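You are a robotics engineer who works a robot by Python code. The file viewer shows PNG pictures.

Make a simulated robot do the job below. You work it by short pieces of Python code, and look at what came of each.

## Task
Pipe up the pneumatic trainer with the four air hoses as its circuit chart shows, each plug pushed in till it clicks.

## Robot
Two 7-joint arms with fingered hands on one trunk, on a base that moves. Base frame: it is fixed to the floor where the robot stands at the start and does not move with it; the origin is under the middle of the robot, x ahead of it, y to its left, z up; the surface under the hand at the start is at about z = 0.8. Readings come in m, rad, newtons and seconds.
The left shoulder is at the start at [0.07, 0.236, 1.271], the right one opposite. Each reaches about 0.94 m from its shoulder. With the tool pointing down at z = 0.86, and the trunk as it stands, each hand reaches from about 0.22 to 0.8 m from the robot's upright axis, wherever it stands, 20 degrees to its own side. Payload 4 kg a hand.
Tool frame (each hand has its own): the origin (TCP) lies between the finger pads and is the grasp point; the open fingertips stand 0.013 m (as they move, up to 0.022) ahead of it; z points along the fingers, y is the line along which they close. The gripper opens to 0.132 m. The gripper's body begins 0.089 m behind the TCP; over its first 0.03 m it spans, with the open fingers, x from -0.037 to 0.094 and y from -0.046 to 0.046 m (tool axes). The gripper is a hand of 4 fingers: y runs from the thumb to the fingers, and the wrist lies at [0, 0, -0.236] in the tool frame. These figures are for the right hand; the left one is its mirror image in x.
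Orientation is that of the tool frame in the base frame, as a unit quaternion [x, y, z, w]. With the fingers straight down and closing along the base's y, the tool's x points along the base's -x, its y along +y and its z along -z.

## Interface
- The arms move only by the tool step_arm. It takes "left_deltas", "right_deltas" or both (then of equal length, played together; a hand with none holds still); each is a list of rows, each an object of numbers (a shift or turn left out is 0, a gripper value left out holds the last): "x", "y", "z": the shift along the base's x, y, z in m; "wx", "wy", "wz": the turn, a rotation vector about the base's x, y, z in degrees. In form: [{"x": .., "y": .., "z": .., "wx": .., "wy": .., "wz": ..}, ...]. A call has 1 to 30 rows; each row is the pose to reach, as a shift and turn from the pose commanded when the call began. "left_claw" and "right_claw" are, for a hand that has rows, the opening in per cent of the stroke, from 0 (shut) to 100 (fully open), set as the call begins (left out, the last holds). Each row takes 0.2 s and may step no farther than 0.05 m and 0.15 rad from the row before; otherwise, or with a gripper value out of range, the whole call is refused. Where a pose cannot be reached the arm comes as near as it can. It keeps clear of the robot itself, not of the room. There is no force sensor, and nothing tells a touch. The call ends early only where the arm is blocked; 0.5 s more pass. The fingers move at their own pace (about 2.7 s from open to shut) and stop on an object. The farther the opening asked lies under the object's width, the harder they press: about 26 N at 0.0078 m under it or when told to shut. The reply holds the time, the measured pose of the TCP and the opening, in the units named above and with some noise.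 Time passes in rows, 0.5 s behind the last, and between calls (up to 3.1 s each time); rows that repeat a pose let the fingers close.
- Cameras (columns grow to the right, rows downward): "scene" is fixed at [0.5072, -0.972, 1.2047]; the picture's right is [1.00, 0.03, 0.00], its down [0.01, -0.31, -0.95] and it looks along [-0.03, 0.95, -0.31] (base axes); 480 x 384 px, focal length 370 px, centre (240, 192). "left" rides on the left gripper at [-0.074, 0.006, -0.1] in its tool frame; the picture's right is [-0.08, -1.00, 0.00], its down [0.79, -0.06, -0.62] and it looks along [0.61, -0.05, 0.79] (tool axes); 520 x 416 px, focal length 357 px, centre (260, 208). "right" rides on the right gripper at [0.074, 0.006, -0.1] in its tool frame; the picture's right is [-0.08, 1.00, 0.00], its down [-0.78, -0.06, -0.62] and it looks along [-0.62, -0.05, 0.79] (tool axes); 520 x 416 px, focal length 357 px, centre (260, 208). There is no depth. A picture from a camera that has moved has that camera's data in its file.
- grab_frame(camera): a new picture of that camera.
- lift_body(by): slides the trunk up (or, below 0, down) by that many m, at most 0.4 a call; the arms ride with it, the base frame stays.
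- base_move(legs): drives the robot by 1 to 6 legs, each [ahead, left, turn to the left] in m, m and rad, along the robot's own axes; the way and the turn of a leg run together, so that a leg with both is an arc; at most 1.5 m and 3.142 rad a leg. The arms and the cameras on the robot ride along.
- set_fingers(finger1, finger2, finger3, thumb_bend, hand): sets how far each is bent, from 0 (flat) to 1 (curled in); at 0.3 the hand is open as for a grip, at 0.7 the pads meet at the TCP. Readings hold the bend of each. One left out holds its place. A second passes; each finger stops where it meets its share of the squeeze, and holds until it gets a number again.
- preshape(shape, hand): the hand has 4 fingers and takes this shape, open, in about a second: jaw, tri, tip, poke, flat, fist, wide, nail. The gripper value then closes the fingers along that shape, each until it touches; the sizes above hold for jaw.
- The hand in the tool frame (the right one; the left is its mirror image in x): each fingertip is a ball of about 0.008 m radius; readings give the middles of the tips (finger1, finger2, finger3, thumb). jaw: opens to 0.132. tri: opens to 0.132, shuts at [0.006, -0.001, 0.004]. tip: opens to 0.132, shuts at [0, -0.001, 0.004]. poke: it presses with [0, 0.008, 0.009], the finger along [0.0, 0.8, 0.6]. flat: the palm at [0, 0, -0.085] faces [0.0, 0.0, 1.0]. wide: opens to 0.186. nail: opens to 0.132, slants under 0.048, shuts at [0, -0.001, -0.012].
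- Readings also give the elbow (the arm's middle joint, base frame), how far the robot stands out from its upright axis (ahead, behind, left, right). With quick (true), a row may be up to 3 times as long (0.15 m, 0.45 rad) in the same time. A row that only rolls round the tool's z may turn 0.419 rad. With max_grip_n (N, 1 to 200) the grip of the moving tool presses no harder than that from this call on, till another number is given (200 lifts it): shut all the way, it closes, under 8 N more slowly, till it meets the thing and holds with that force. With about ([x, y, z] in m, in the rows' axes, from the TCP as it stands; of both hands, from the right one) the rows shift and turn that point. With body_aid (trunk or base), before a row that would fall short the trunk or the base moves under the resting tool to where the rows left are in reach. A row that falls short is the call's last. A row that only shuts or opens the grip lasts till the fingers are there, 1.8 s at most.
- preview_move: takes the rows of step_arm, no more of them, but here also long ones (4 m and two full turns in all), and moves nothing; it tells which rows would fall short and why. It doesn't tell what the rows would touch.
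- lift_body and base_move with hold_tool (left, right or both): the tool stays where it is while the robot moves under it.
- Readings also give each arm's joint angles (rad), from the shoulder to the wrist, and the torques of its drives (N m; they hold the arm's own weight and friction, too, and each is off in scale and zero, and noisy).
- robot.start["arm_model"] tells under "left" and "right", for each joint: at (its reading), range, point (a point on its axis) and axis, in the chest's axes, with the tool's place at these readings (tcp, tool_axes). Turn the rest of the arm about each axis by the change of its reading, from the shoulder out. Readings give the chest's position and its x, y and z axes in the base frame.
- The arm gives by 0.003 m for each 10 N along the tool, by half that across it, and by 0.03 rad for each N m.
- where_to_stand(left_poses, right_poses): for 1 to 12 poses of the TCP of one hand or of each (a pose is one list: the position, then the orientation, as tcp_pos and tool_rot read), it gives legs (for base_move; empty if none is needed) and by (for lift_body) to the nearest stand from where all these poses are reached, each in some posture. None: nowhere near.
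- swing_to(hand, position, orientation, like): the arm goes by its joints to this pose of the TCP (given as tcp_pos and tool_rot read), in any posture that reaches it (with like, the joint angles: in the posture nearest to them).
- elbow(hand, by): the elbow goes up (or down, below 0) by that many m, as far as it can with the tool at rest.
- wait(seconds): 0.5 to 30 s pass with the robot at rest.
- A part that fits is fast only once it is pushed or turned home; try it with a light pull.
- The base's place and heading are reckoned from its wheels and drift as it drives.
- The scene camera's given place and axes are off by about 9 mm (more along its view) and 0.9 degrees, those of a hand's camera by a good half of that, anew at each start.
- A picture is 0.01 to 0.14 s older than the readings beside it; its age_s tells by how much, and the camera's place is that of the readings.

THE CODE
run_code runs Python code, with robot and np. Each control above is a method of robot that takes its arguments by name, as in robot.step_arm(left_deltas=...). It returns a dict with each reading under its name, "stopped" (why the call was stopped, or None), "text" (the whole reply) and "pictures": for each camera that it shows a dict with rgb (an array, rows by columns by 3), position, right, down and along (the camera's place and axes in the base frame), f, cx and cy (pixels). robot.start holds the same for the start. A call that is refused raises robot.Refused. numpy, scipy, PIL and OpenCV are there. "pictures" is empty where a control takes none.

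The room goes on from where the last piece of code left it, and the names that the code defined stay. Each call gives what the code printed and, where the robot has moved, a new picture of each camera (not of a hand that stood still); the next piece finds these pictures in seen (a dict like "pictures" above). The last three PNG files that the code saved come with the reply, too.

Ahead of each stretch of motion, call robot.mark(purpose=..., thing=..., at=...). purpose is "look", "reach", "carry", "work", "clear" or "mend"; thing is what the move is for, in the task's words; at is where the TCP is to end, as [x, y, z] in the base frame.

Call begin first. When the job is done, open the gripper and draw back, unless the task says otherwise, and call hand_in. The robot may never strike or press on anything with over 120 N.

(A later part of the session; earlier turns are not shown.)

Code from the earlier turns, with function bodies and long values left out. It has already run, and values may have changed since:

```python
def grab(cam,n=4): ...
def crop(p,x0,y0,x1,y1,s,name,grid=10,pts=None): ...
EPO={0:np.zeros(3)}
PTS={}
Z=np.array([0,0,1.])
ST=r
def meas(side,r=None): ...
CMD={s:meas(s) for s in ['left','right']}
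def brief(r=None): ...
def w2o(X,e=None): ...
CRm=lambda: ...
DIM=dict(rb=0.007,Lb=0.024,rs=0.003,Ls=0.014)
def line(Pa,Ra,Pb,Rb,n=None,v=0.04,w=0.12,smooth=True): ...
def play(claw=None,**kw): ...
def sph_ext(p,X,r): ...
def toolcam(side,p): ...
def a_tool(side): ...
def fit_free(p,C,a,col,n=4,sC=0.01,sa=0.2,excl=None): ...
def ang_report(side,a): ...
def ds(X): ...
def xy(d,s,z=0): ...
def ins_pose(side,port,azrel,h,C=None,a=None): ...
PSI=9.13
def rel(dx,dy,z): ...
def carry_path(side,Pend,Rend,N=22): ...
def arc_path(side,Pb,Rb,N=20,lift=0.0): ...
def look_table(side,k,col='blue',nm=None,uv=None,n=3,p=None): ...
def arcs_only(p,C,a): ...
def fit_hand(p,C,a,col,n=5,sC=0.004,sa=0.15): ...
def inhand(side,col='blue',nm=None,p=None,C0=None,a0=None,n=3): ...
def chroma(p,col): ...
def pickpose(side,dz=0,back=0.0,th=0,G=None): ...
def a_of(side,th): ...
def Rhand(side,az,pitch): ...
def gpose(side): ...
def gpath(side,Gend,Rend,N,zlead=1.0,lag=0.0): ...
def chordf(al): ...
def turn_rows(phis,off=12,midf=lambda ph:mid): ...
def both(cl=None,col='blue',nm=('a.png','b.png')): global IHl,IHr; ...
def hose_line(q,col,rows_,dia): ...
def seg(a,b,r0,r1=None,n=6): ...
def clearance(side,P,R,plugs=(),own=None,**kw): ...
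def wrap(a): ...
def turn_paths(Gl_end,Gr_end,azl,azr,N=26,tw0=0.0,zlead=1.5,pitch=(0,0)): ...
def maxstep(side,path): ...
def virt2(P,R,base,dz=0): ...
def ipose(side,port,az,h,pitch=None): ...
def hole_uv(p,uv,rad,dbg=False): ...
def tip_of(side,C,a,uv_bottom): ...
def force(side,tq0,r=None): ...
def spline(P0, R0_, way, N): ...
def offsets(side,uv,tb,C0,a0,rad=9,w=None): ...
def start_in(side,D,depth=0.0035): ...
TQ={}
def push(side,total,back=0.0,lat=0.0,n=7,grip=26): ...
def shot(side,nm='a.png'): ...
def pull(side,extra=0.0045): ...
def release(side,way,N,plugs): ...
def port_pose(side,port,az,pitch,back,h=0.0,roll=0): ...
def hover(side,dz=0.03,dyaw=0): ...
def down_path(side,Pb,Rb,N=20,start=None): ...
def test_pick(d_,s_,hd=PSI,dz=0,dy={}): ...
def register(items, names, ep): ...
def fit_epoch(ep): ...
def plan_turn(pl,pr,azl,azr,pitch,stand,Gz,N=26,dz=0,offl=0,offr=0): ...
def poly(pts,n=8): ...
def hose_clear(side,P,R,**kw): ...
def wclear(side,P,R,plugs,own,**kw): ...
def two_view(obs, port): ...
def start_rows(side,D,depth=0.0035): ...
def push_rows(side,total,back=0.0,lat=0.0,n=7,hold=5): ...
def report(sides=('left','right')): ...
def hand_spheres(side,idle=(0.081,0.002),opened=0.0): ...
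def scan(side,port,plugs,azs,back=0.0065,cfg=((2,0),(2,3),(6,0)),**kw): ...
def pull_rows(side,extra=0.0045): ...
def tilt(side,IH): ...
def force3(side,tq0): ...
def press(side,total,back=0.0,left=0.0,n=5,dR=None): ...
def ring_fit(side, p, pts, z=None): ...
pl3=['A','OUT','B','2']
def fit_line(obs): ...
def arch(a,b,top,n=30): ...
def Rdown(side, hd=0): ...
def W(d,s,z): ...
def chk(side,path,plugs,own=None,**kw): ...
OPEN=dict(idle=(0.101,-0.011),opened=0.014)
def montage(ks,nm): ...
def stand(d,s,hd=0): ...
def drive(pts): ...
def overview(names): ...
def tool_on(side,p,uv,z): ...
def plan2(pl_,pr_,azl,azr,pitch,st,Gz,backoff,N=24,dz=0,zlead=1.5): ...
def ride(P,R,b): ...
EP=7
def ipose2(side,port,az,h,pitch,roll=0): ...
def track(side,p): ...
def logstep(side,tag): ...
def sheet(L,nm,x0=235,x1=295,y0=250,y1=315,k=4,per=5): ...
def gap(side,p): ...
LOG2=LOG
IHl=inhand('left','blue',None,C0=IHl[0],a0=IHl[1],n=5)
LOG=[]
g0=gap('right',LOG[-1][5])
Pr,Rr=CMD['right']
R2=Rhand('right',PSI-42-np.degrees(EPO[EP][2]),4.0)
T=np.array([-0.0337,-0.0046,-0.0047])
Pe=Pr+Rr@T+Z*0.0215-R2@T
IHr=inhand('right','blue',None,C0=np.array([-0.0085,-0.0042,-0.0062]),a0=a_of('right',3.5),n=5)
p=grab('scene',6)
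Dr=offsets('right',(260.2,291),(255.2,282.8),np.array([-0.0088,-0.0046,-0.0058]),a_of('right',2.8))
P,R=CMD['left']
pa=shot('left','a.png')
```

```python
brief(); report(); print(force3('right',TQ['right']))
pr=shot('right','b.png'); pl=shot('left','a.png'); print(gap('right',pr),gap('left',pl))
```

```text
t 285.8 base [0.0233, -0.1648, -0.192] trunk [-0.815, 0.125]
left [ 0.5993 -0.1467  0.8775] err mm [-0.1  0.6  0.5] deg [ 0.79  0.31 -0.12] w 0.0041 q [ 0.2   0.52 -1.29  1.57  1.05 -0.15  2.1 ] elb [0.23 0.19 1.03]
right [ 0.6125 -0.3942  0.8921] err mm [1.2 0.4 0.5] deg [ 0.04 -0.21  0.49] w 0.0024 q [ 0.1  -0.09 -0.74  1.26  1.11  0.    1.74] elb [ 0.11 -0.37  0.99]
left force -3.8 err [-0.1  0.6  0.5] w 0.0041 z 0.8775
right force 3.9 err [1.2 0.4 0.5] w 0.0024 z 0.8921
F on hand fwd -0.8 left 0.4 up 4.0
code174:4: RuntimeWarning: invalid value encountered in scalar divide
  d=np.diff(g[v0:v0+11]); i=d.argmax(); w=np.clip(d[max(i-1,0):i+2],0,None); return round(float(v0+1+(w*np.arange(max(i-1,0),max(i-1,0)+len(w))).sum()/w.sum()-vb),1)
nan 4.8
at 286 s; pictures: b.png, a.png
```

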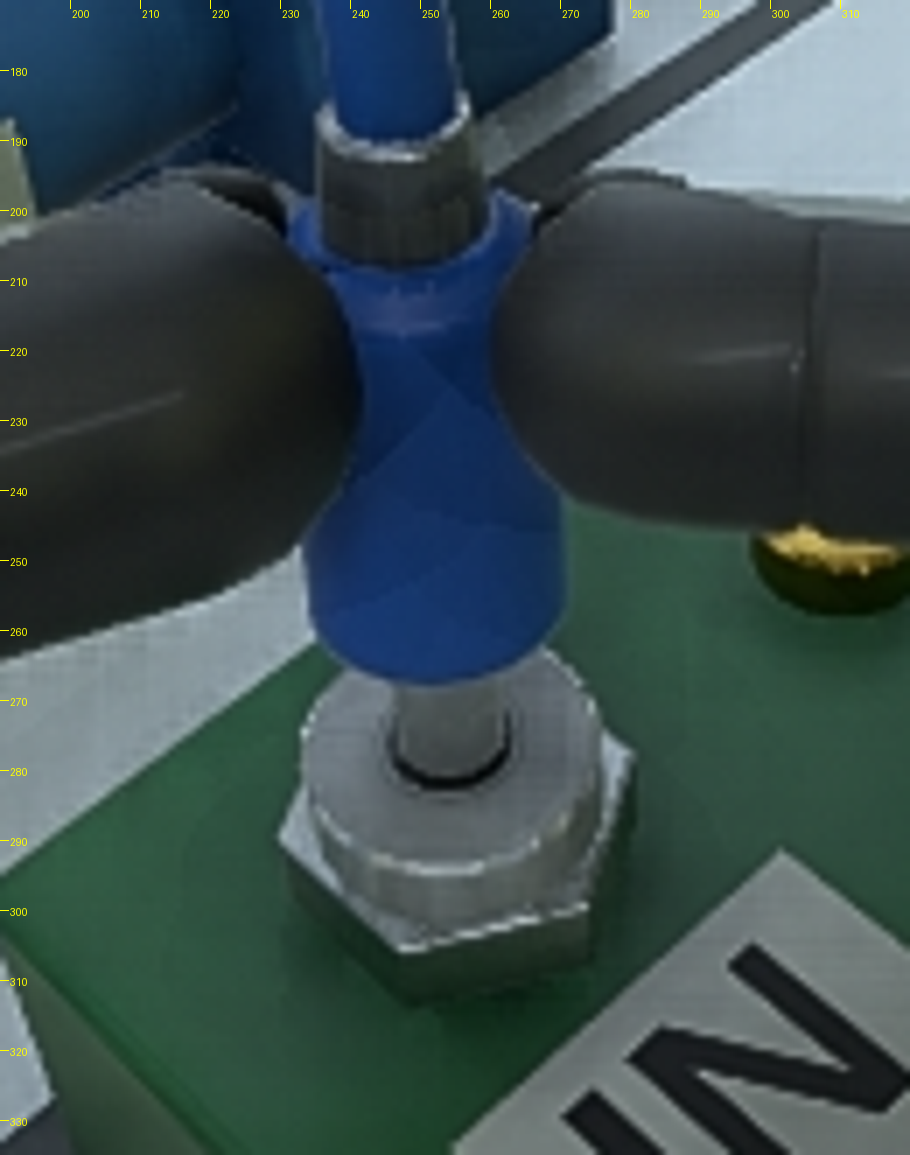

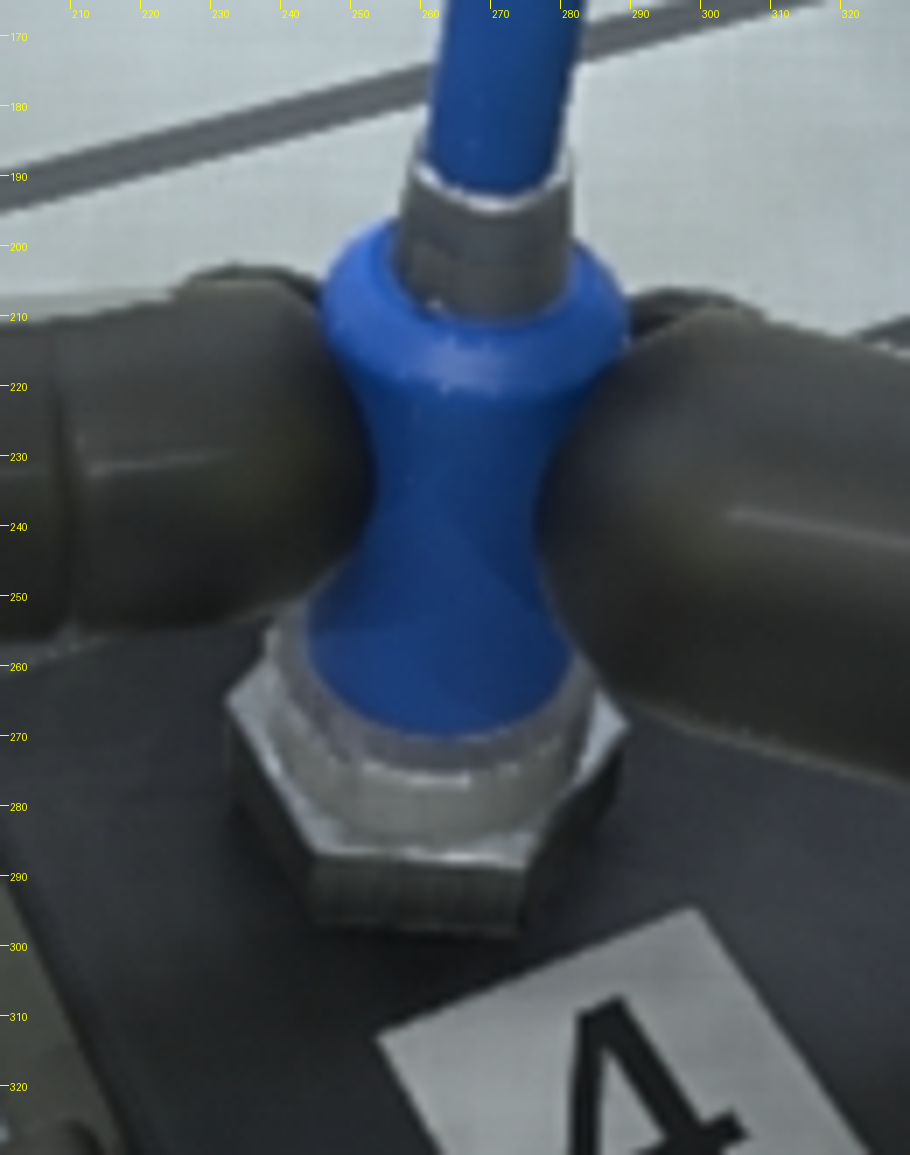

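```python
rows=push_rows('right',0.022,back=0.0007,hold=2)
robot.mark(purpose='work',thing='blue hose plug at port IN',at=[float(x) for x in rows[-1][0]])
r=play(right=rows,max_grip_n=26)
report(); print(force3('right',TQ['right']))
pr=shot('right','b.png'); print(gap('right',pr))
```

```text
left force -3.8 err [-0.2  0.7  1. ] w 0.0041 z 0.878
right force 14.0 err [-0.3  1.7  6.7] w 0.0034 z 0.8763
F on hand fwd -3.8 left -0.4 up 14.3
3.3
at 288 s; pictures: scene, right, b.png
```

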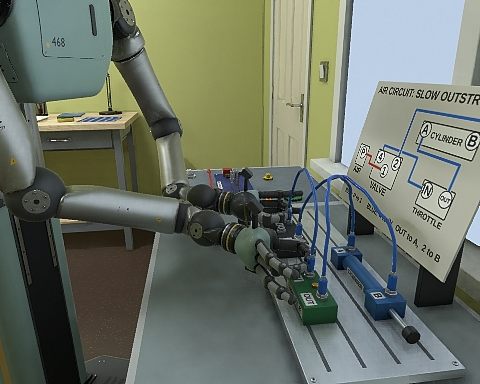

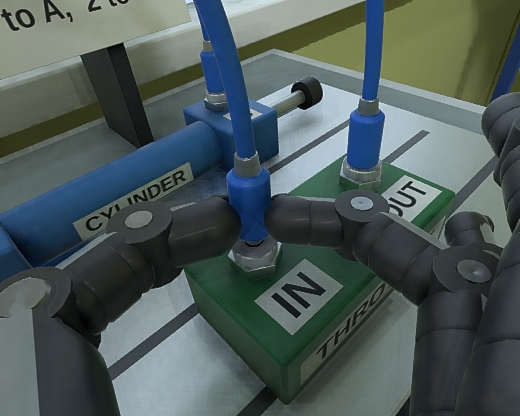

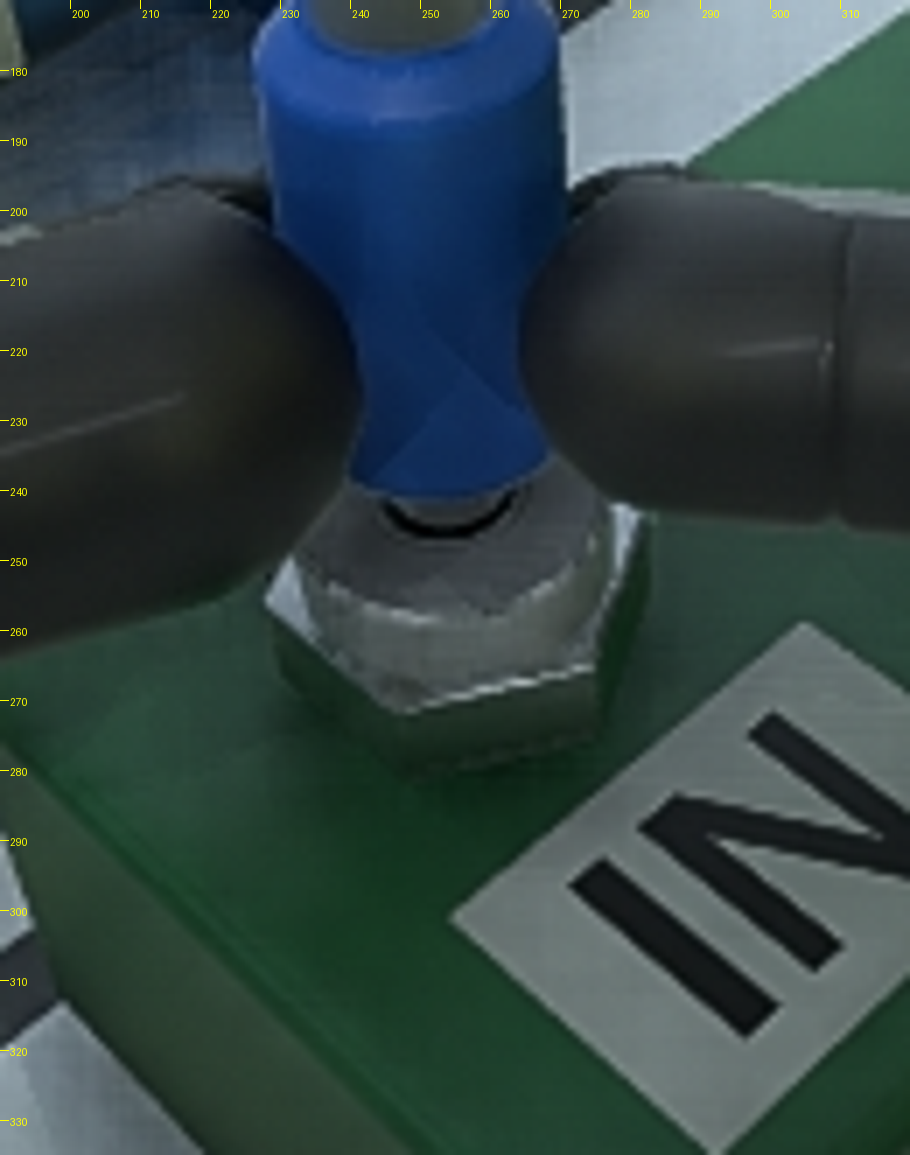

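```python
print(IHr[0],IHr[1],DIM)
C,a,p=inhand('right','blue','a.png',C0=IHr[0]+np.array([0.0095,0,-0.001]),a0=IHr[1])
print(ST['right_fingertips'],ST['right_bend'],ST['right_gripper_width'])
P,R=meas('right'); print('C world',P+R@C,'port',w2o(PTS['IN']), 'R',R.round(3))
print(OPEN)
```

```text
[-0.009  -0.0047 -0.0057] [-0.9974 -0.0017  0.072 ] {'rb': 0.0068, 'Lb': 0.0217, 'rs': 0.003, 'Ls': 0.0145}
right C [ 0.0029 -0.0036 -0.005 ] lean 1.4 side -0.4 res 0.06 43 px [250.8 203.6] tip px [256.1 255.7]
[[0.0233, 0.0793, 0.0033], [-0.0004, 0.009, -0.0095], [-0.0229, 0.0791, 0.0035], [-0.0002, -0.0151, -0.0124]] [0.26, 0.74, 0.26, 0.56] 0.0034
C world [ 0.6083 -0.3869  0.8795] port [ 0.6074 -0.3857  0.8609] R [[ 0.05  -0.534  0.844]
 [-0.04  -0.845 -0.533]
 [ 0.998 -0.007 -0.064]]
{'idle': (0.101, -0.011), 'opened': 0.014}
at 288 s; pictures: a.png
```

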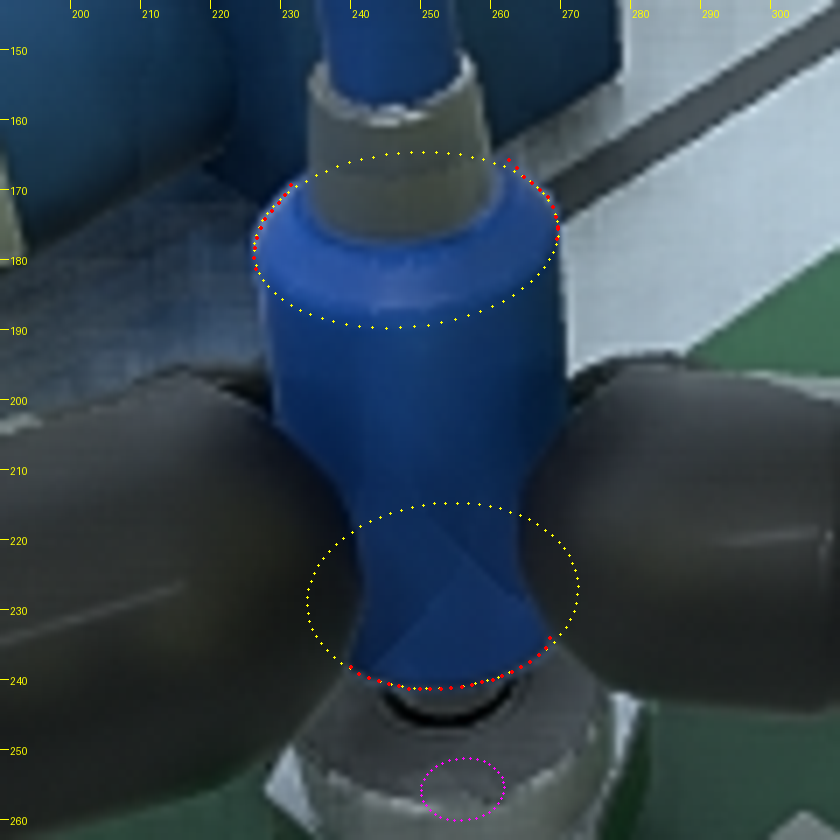

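```python
Pm,Rm=meas('right'); Pc,Rc=CMD['right']
F=Pm+Rm@(C-a*0.0168); print('ferrule',F,'axis world',Rm@a)
F[:2]=0.5*F[:2]+0.5*(Pm+Rm@(C+a*0.0186))[:2]
Pt=F-Rc@np.array([0,-0.0035,-0.0060]); print(Pt,Pm,Pc)
print(wclear('right',Pm,Rc,pl3+['4'],'IN',**OPEN),wclear('right',Pt,Rc,pl3+['4'],'IN',**OPEN))
robot.mark(purpose='mend',thing='blue hose plug at port IN',at=[float(x) for x in Pt])
r=play(right=[(Pc+(Pm-Pc)*0.6,Rc),(Pm-Z*0.0005,Rc)])
rows=[(Pm,Rc),(Pm,Rc)]+line(Pm,Rc,Pt,Rc,n=4)
r=play(right=rows,claw={'right':19},max_grip_n=8)
report(['right'])
C2,a2,p=inhand('right','blue','a.png',C0=np.array([-0.0166,-0.0035,-0.005]),a0=IHr[1])
shot('right','b.png')
```

```text
ferrule [ 0.6087 -0.3874  0.8963] axis world [-0.0251  0.0323 -0.9992]
[ 0.6113 -0.3931  0.8959] [ 0.6104 -0.3925  0.8763] [ 0.6107 -0.3942  0.8696]
(np.float64(0.01873053014300953), 'box3', np.int64(59)) (np.float64(0.03628027328398831), 'box4', np.int64(41))
right force 0.5 err [ 1.7  0.8 -0.8] w 0.0254 z 0.8951
right C [-0.0189 -0.0048 -0.0052] lean 1.6 side 1.2 res 0.06 43 px [252.7 250.8] tip px [259.  292.8]
at 291 s; pictures: scene, right, a.png, b.png
```

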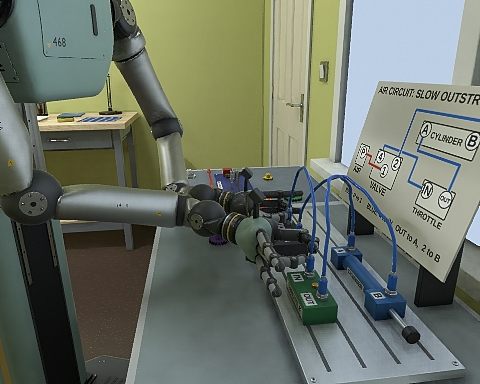

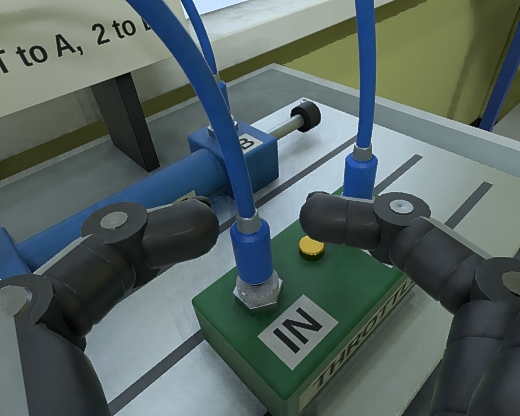

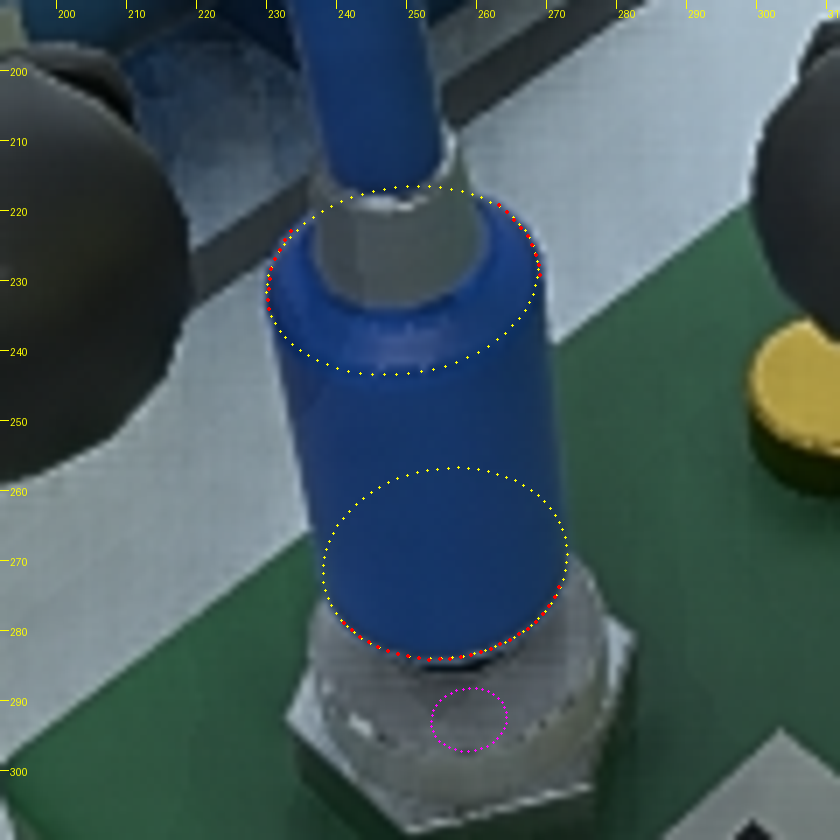

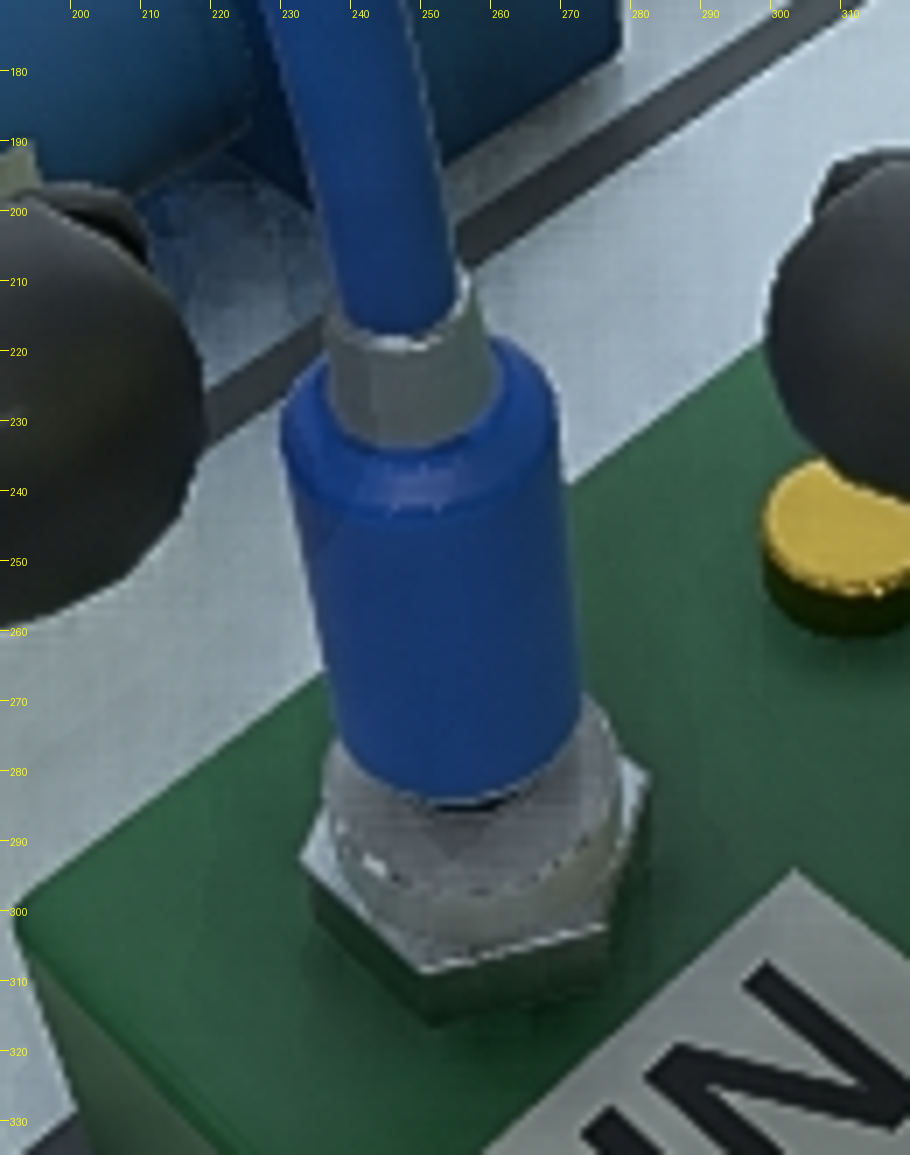

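```python
Pc,Rc=CMD['right']; Ft=C2-a2*0.0166; print('ferrule in tool',Ft)
Pt=Pc+Rc@(Ft-np.array([0,-0.0038,-0.0060]))
robot.mark(purpose='reach',thing='blue hose plug at port IN',at=[float(x) for x in Pt])
r=play(right=[(Pt,Rc)]*5,claw={'right':0},max_grip_n=26)
report(['right']); print(force3('right',TQ['right']),ST['right_fingertips'])
pr=shot('right','b.png')
```

```text
ferrule in tool [-0.0023 -0.0051 -0.0057]
right force 1.5 err [ 0.8 -1.  -0.8] w 0.0043 z 0.8927
F on hand fwd 0.0 left 0.3 up 1.5 [[0.0231, 0.0988, -0.0092], [0.0001, 0.0088, -0.0111], [-0.0227, 0.0993, -0.0092], [0.0009, -0.0152, -0.012]]
at 293 s; pictures: scene, right, b.png
```

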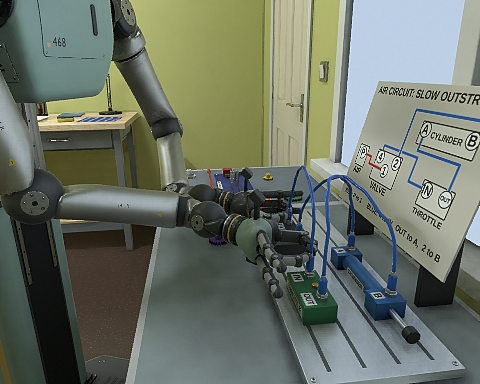

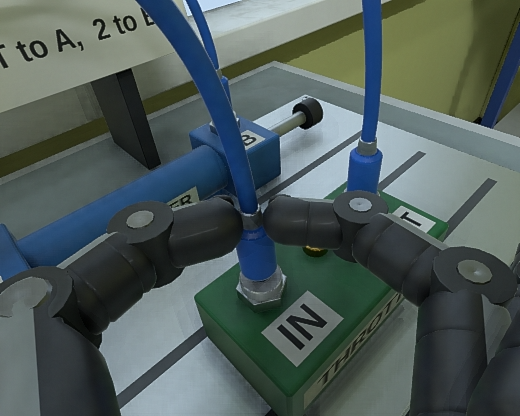

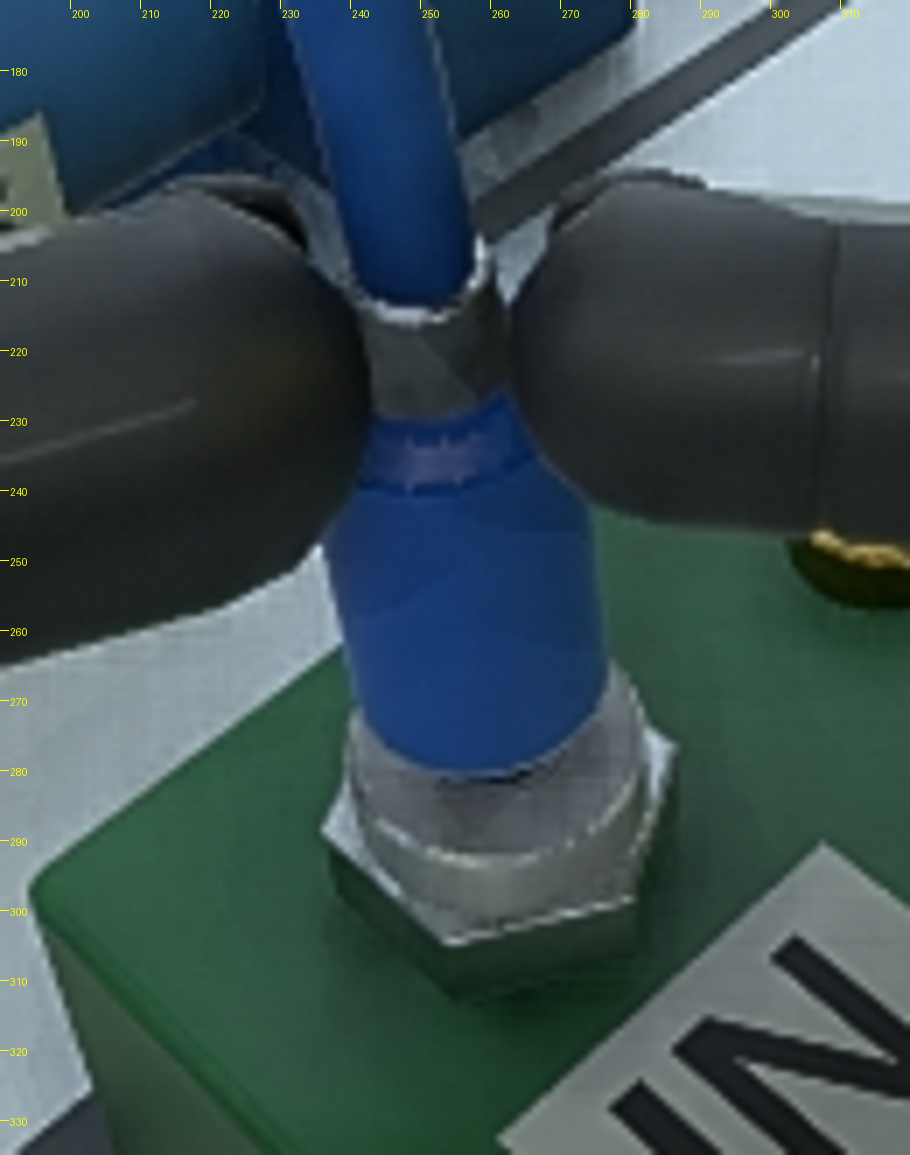

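```python
TQ['right']=np.array(ST['right_joint torques'])
P,R=CMD['right']
robot.mark(purpose='work',thing='blue hose plug at port IN',at=[float(x) for x in P-Z*0.008])
r=press('right',0.019,back=0.001,n=7)
pr=shot('right','b.png'); print(gap('right',pr))
```

```text
right force 25.1 err [ 2.9 -0.9 10.8] w 0.0013 z 0.8853
F on hand fwd 3.0 left -0.7 up 24.8 [0.26, 0.74, 0.23, 0.9] [[0.0226, 0.0781, 0.0035], [-0.0006, 0.0092, -0.0097], [-0.0227, 0.0822, 0.0017], [0.0001, -0.0118, -0.0134]]
2.5
at 295 s; pictures: scene, right, b.png
```

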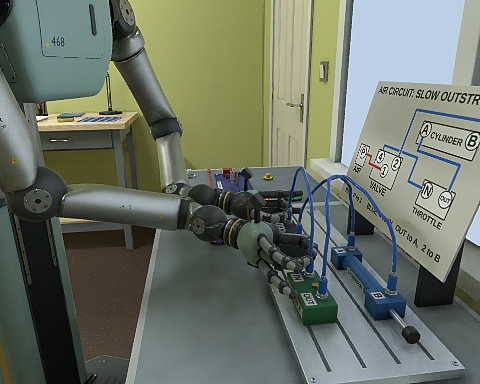

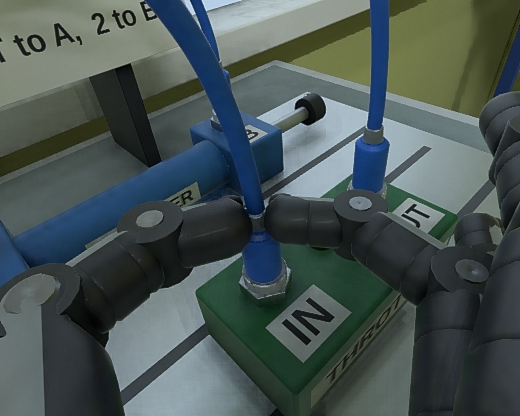

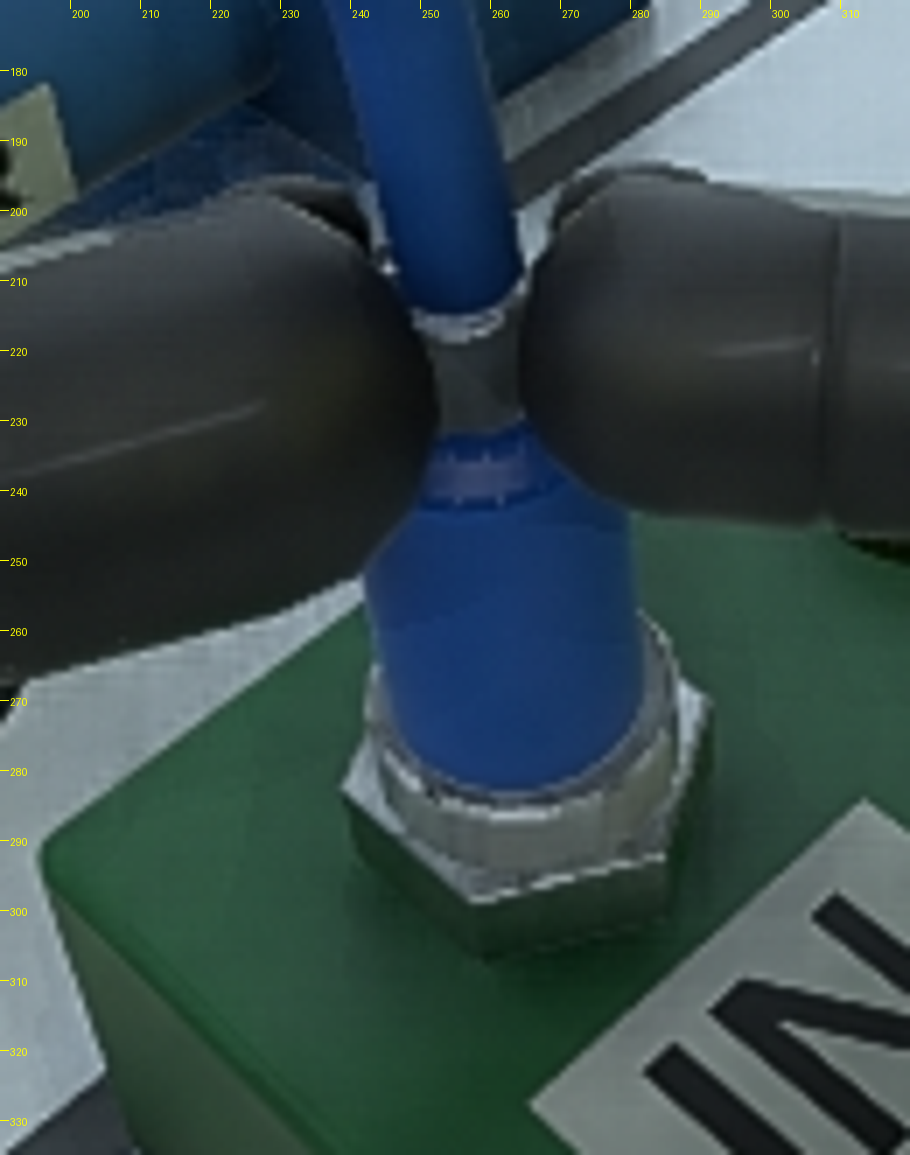

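```python
Pm,Rm=meas('right'); P,R=CMD['right']
Pt=np.array([P[0]+0.0008,P[1],Pm[2]+0.0033])
robot.mark(purpose='work',thing='blue hose plug at port IN (light pull)',at=[float(x) for x in Pt])
r=play(right=[(P+(Pt-P)*t,R) for t in [0.35,0.7,0.9,1.0]])
report(); print(force3('right',TQ['right']),ST['right_fingertips'])
pr=shot('right','b.png'); print(gap('right',pr),track('right',pr))
```

```text
left force -1.4 err [-0.2 -0.1 -0.3] w 0.0045 z 0.8767
right force -0.6 err [ 2.8 -1.  -1.6] w 0.0001 z 0.887
F on hand fwd 4.8 left 1.9 up -0.9 [[0.0226, 0.0781, 0.0035], [0.0006, 0.0077, -0.01], [-0.0232, 0.0766, 0.0044], [0.0001, -0.0118, -0.0134]]
2.4 285.60240963854557
at 296 s; pictures: scene, right, b.png
```

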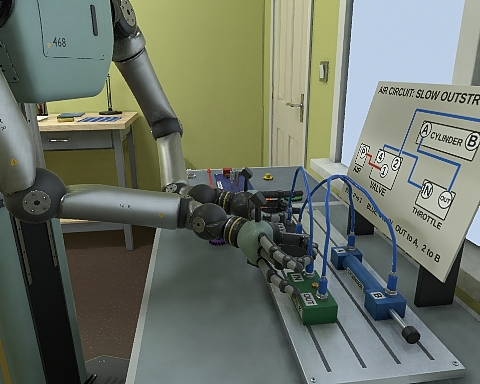

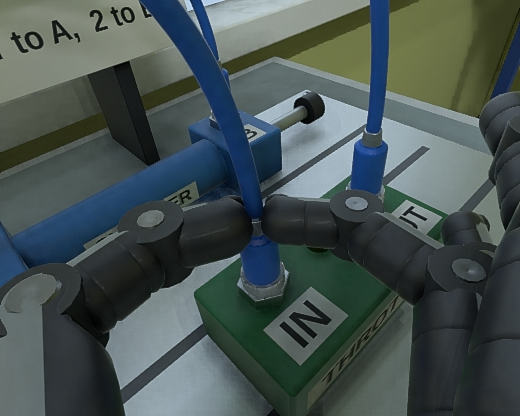

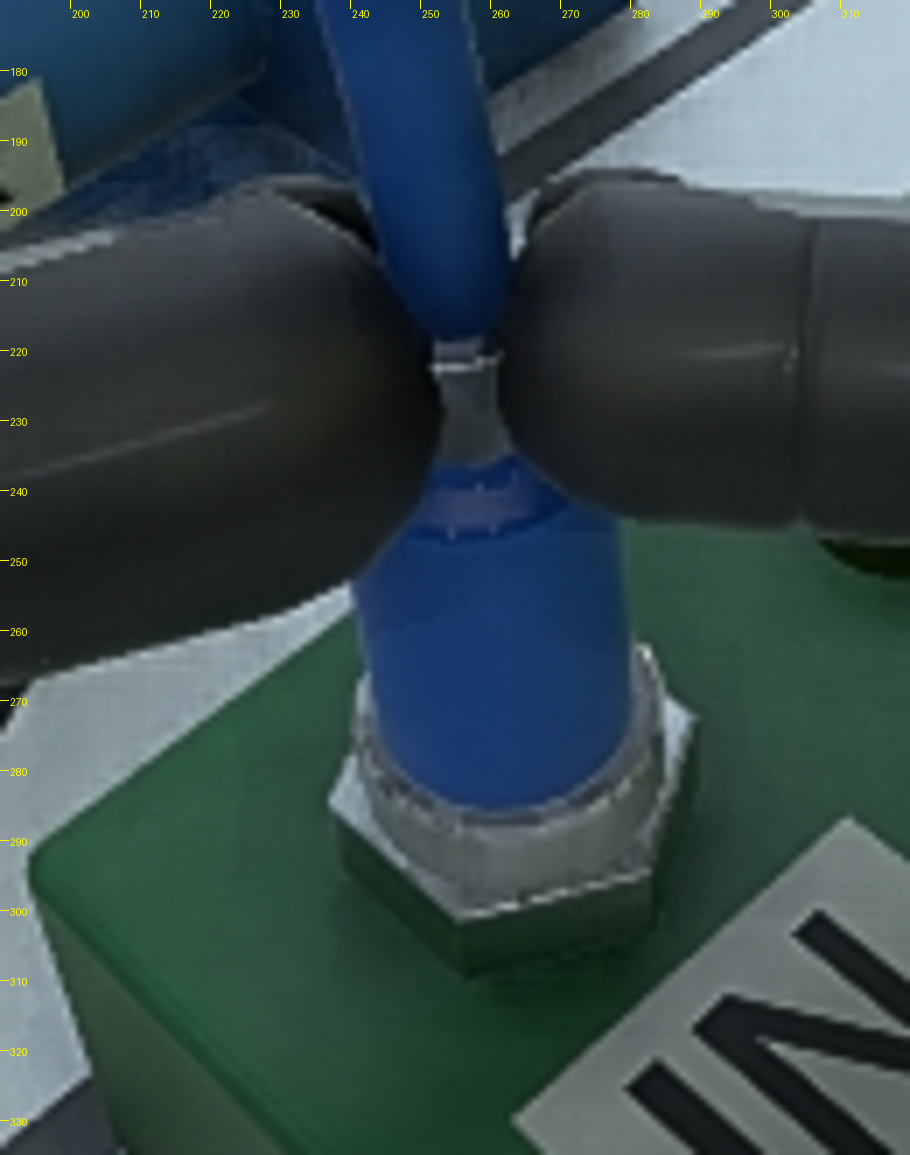

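```python
for L in (LOG,LOG2):
    print(len(L))
    for e in L:
        try: print(e[0],e[1],e[2],round(e[3],4),round(e[4],4),gap(e[1],e[5]))
        except Exception as ex_: print(type(e),ex_)
sheet(LOG,'a.png'); 
try: sheet(LOG2,'b.png')
except Exception as ex_: print(ex_)
```

```text
3
0 right -3.6 0.881 0.8804 2.6
+2.0 right -7.9 0.8811 0.8824 3.0
+4.0 right -8.4 0.8835 0.8844 6.3
11
5 left 2.6 0.8888 0.8871 nan
8 left 3.4 0.8873 0.8841 8.8
11 left 5.7 0.8848 0.8811 6.7
14 left 10.8 0.8838 0.8781 6.0
17 left 13.2 0.8813 0.8751 3.3
20 left 15.9 0.8803 0.8721 2.9
23 left 16.1 0.877 0.8691 6.0
26 left 20.5 0.8773 0.8661 5.2
29 left 23.8 0.8772 0.8631 5.0
32 left 29.4 0.8769 0.8601 5.1
35 left 34.5 0.875 0.8571 5.0
at 296 s; pictures: a.png, b.png
```

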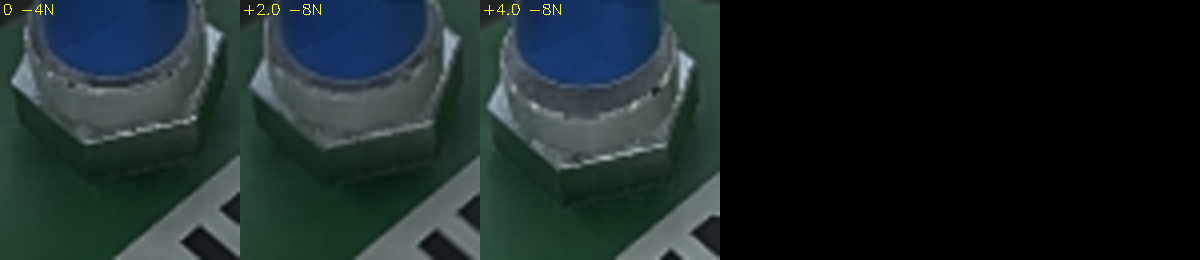

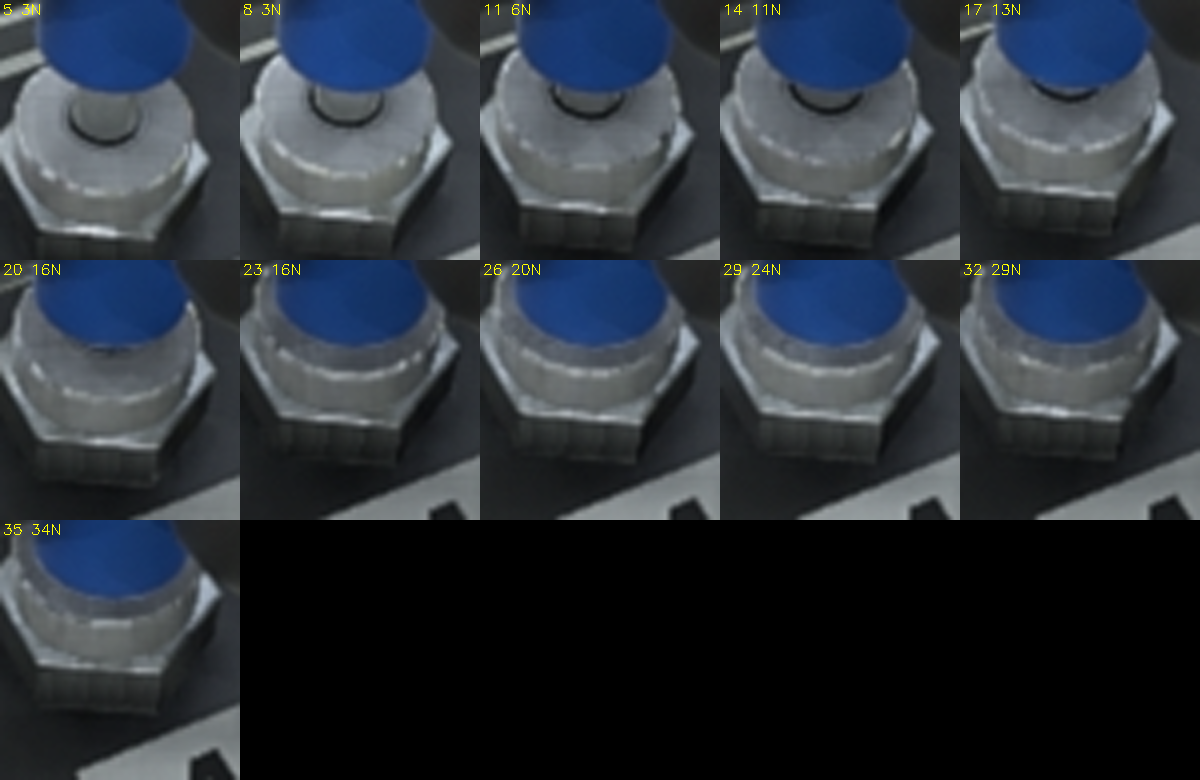

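```python
LOG=[]; logstep('left','0')
P,R=CMD['left']; Pt=P+Z*0.005
robot.mark(purpose='work',thing='blue hose plug at port 4 (light pull)',at=[float(x) for x in Pt])
r=play(left=[(P+(Pt-P)*t,R) for t in [0.35,0.7,1.0]],max_grip_n=26)
logstep('left','+5'); print([gap('left',e[5]) for e in LOG])
sheet(LOG,'a.png',k=6,per=2)
```

```text
0 F -1.4 z 0.8767 cmd 0.8770 bottom px 270.6 F on hand fwd -0.4 left -1.4 up -1.0
+5 F -8.9 z 0.8799 cmd 0.8820 bottom px 271.7 F on hand fwd -3.8 left -0.0 up -8.6
[5.6, 10.1]
at 297 s; pictures: scene, left, a.png
```

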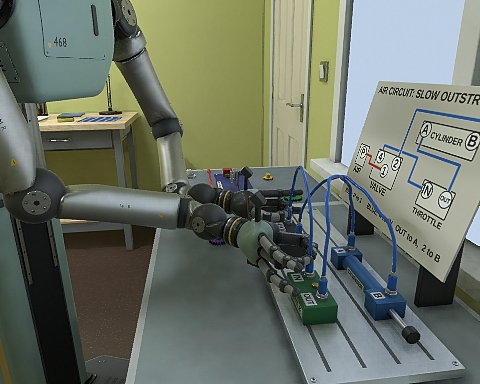

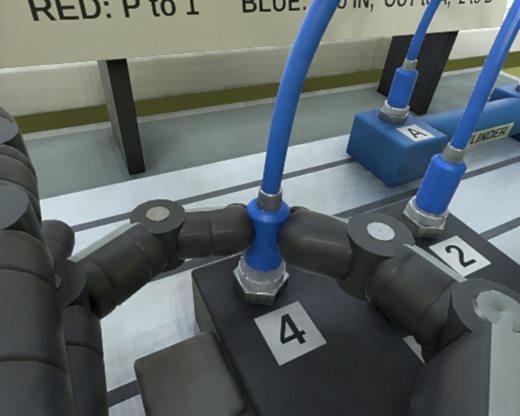

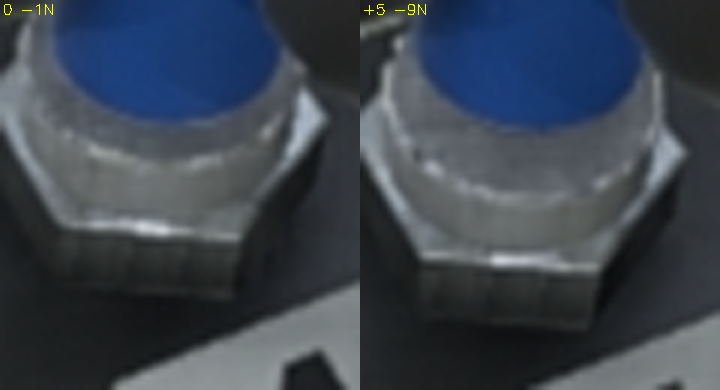

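```python
pl=grab('left',4); pr=grab('right',4)
crop(pl,395,140,475,250,9,'a.png'); crop(pr,335,120,405,210,11,'b.png'); crop(pl,370,50,430,135,11,'c.png')
```

```text
at 297 s; pictures: a.png, b.png, c.png
```

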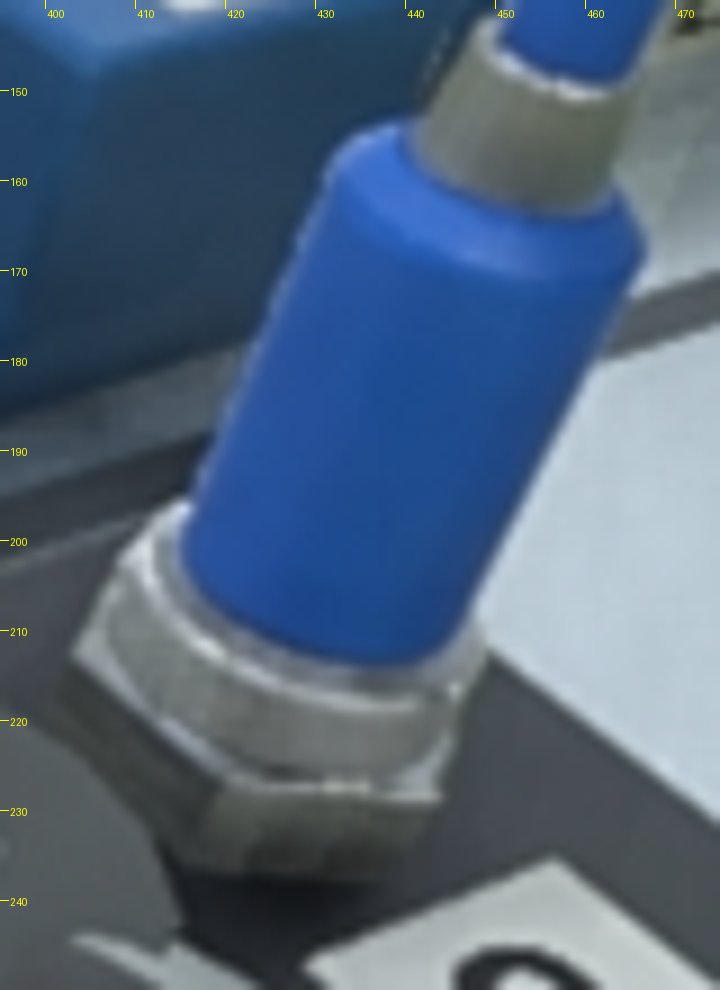

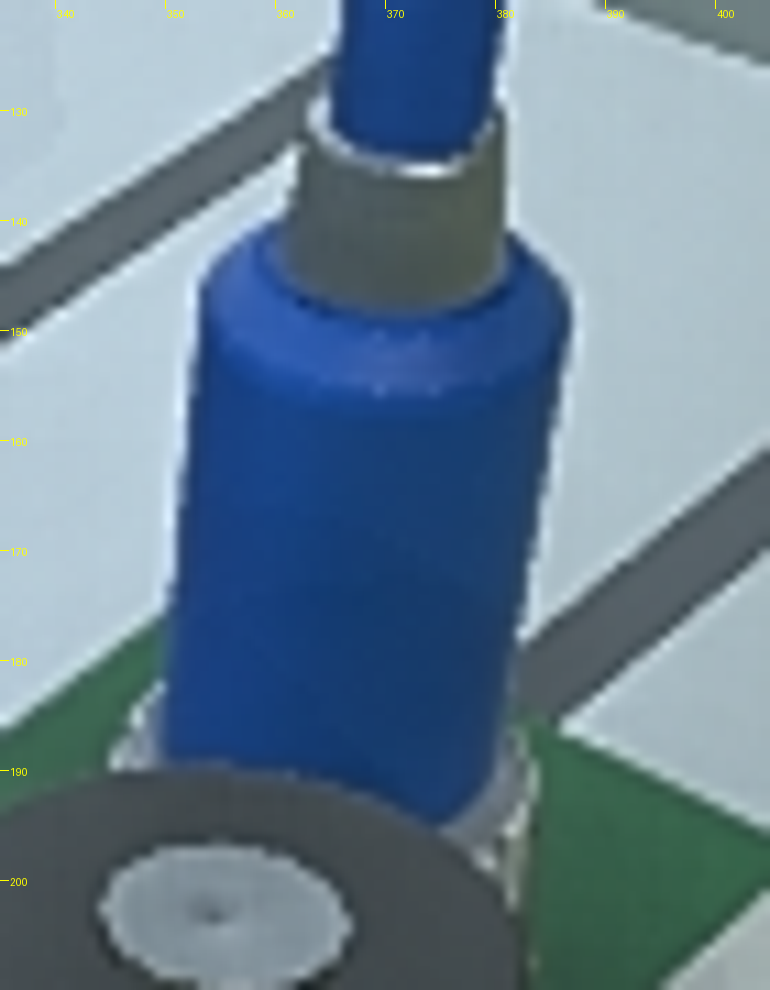

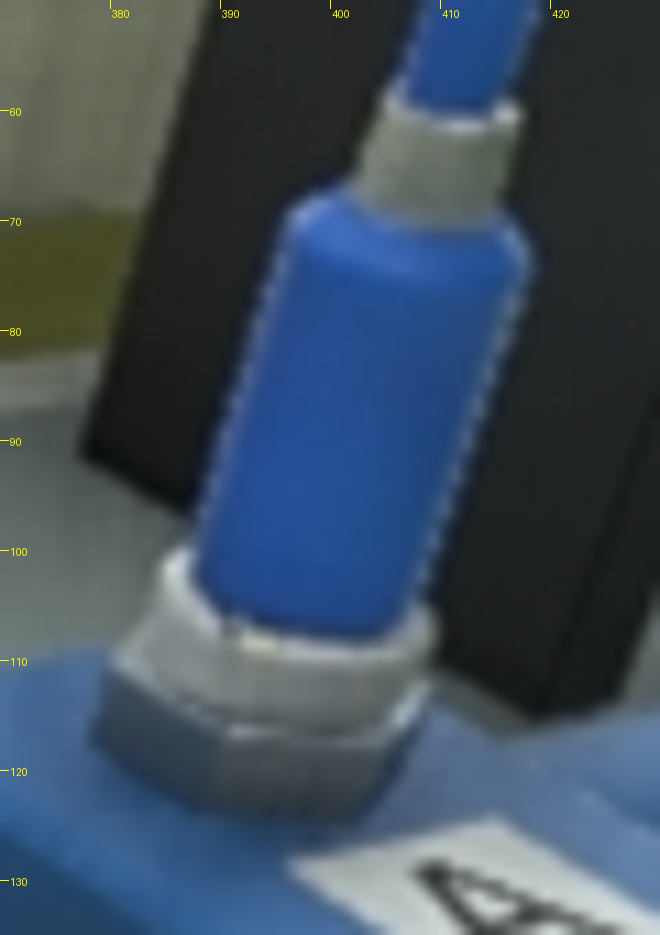

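```python
import linecache,re
ks=[k for k in linecache.cache if str(k).startswith('code')]
ks=sorted(ks,key=lambda k:int(re.sub(r'\D','',k) or 0)); print(len(ks),ks[:3],ks[-3:])
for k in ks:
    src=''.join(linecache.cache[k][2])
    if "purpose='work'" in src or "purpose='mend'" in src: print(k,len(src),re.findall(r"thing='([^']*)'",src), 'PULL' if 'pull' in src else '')
```

```text
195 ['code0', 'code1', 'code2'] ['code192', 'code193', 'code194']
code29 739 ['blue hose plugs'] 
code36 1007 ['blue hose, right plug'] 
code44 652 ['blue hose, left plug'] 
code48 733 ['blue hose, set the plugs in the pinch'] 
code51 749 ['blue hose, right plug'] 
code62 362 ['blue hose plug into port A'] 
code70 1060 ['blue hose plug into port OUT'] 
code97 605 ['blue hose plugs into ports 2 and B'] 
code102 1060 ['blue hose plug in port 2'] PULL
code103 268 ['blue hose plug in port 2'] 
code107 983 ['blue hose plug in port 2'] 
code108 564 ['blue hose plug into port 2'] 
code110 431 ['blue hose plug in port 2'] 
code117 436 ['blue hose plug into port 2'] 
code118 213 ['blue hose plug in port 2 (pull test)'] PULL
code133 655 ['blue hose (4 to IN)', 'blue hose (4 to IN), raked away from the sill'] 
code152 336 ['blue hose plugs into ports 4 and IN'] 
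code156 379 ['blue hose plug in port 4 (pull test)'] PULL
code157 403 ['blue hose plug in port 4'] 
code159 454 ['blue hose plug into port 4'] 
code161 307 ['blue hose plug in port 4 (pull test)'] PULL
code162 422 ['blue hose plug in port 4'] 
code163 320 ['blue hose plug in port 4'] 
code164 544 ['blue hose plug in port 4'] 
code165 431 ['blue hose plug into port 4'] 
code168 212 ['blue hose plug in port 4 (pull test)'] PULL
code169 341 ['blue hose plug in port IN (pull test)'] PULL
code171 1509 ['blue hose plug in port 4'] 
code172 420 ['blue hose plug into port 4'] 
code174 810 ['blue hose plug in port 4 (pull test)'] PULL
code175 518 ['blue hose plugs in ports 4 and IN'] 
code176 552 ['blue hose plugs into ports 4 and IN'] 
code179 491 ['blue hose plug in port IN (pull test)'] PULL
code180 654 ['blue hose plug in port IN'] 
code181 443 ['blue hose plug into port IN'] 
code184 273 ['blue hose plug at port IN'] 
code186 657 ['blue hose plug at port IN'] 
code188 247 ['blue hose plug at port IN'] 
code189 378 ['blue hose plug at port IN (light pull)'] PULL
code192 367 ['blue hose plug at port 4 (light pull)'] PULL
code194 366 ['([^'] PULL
at 297 s; pictures: none, as the robot has not moved
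```

```python
P,R=CMD['left']; Pr,Rr=CMD['right']; er=meas('right')[0]-Pr
robot.mark(purpose='mend',thing='blue hose plug in port 4',at=(P+Z*0.0195).tolist())
Pr2=Pr+np.array([er[0],er[1],0])*0.5-Z*0.001
r=play(claw={'right':21},left=[(P+Z*0.0195*t,R) for t in [0.15,0.35,0.6,0.85,1]],right=[(Pr2,Rr)]*5,max_grip_n=26); report()
IHl=inhand('left','blue',None,C0=IHl[0],a0=IHl[1],n=5); tilt('left',IHl)
crop(IHl[2],200,185,330,365,6,'a.png'); pb=shot('right','b.png'); print(gap('right',pb))
```

```text
left force -0.1 err [-1.3 -0.1 -0.1] w 0.0039 z 0.9014
right force -1.1 err [-0.8 -0.1 -0.3] w 0.029 z 0.8873
left C [ 0.0036 -0.0023 -0.0085] lean 3.0 side -0.1 res 0.05 52 px [265.4 234.4] tip px [259.7 281.8]
pitch 2.4 roll 0.7 stem fwd 0.6 left 0.5
3.0
at 298 s; pictures: scene, right, left, a.png, b.png
```

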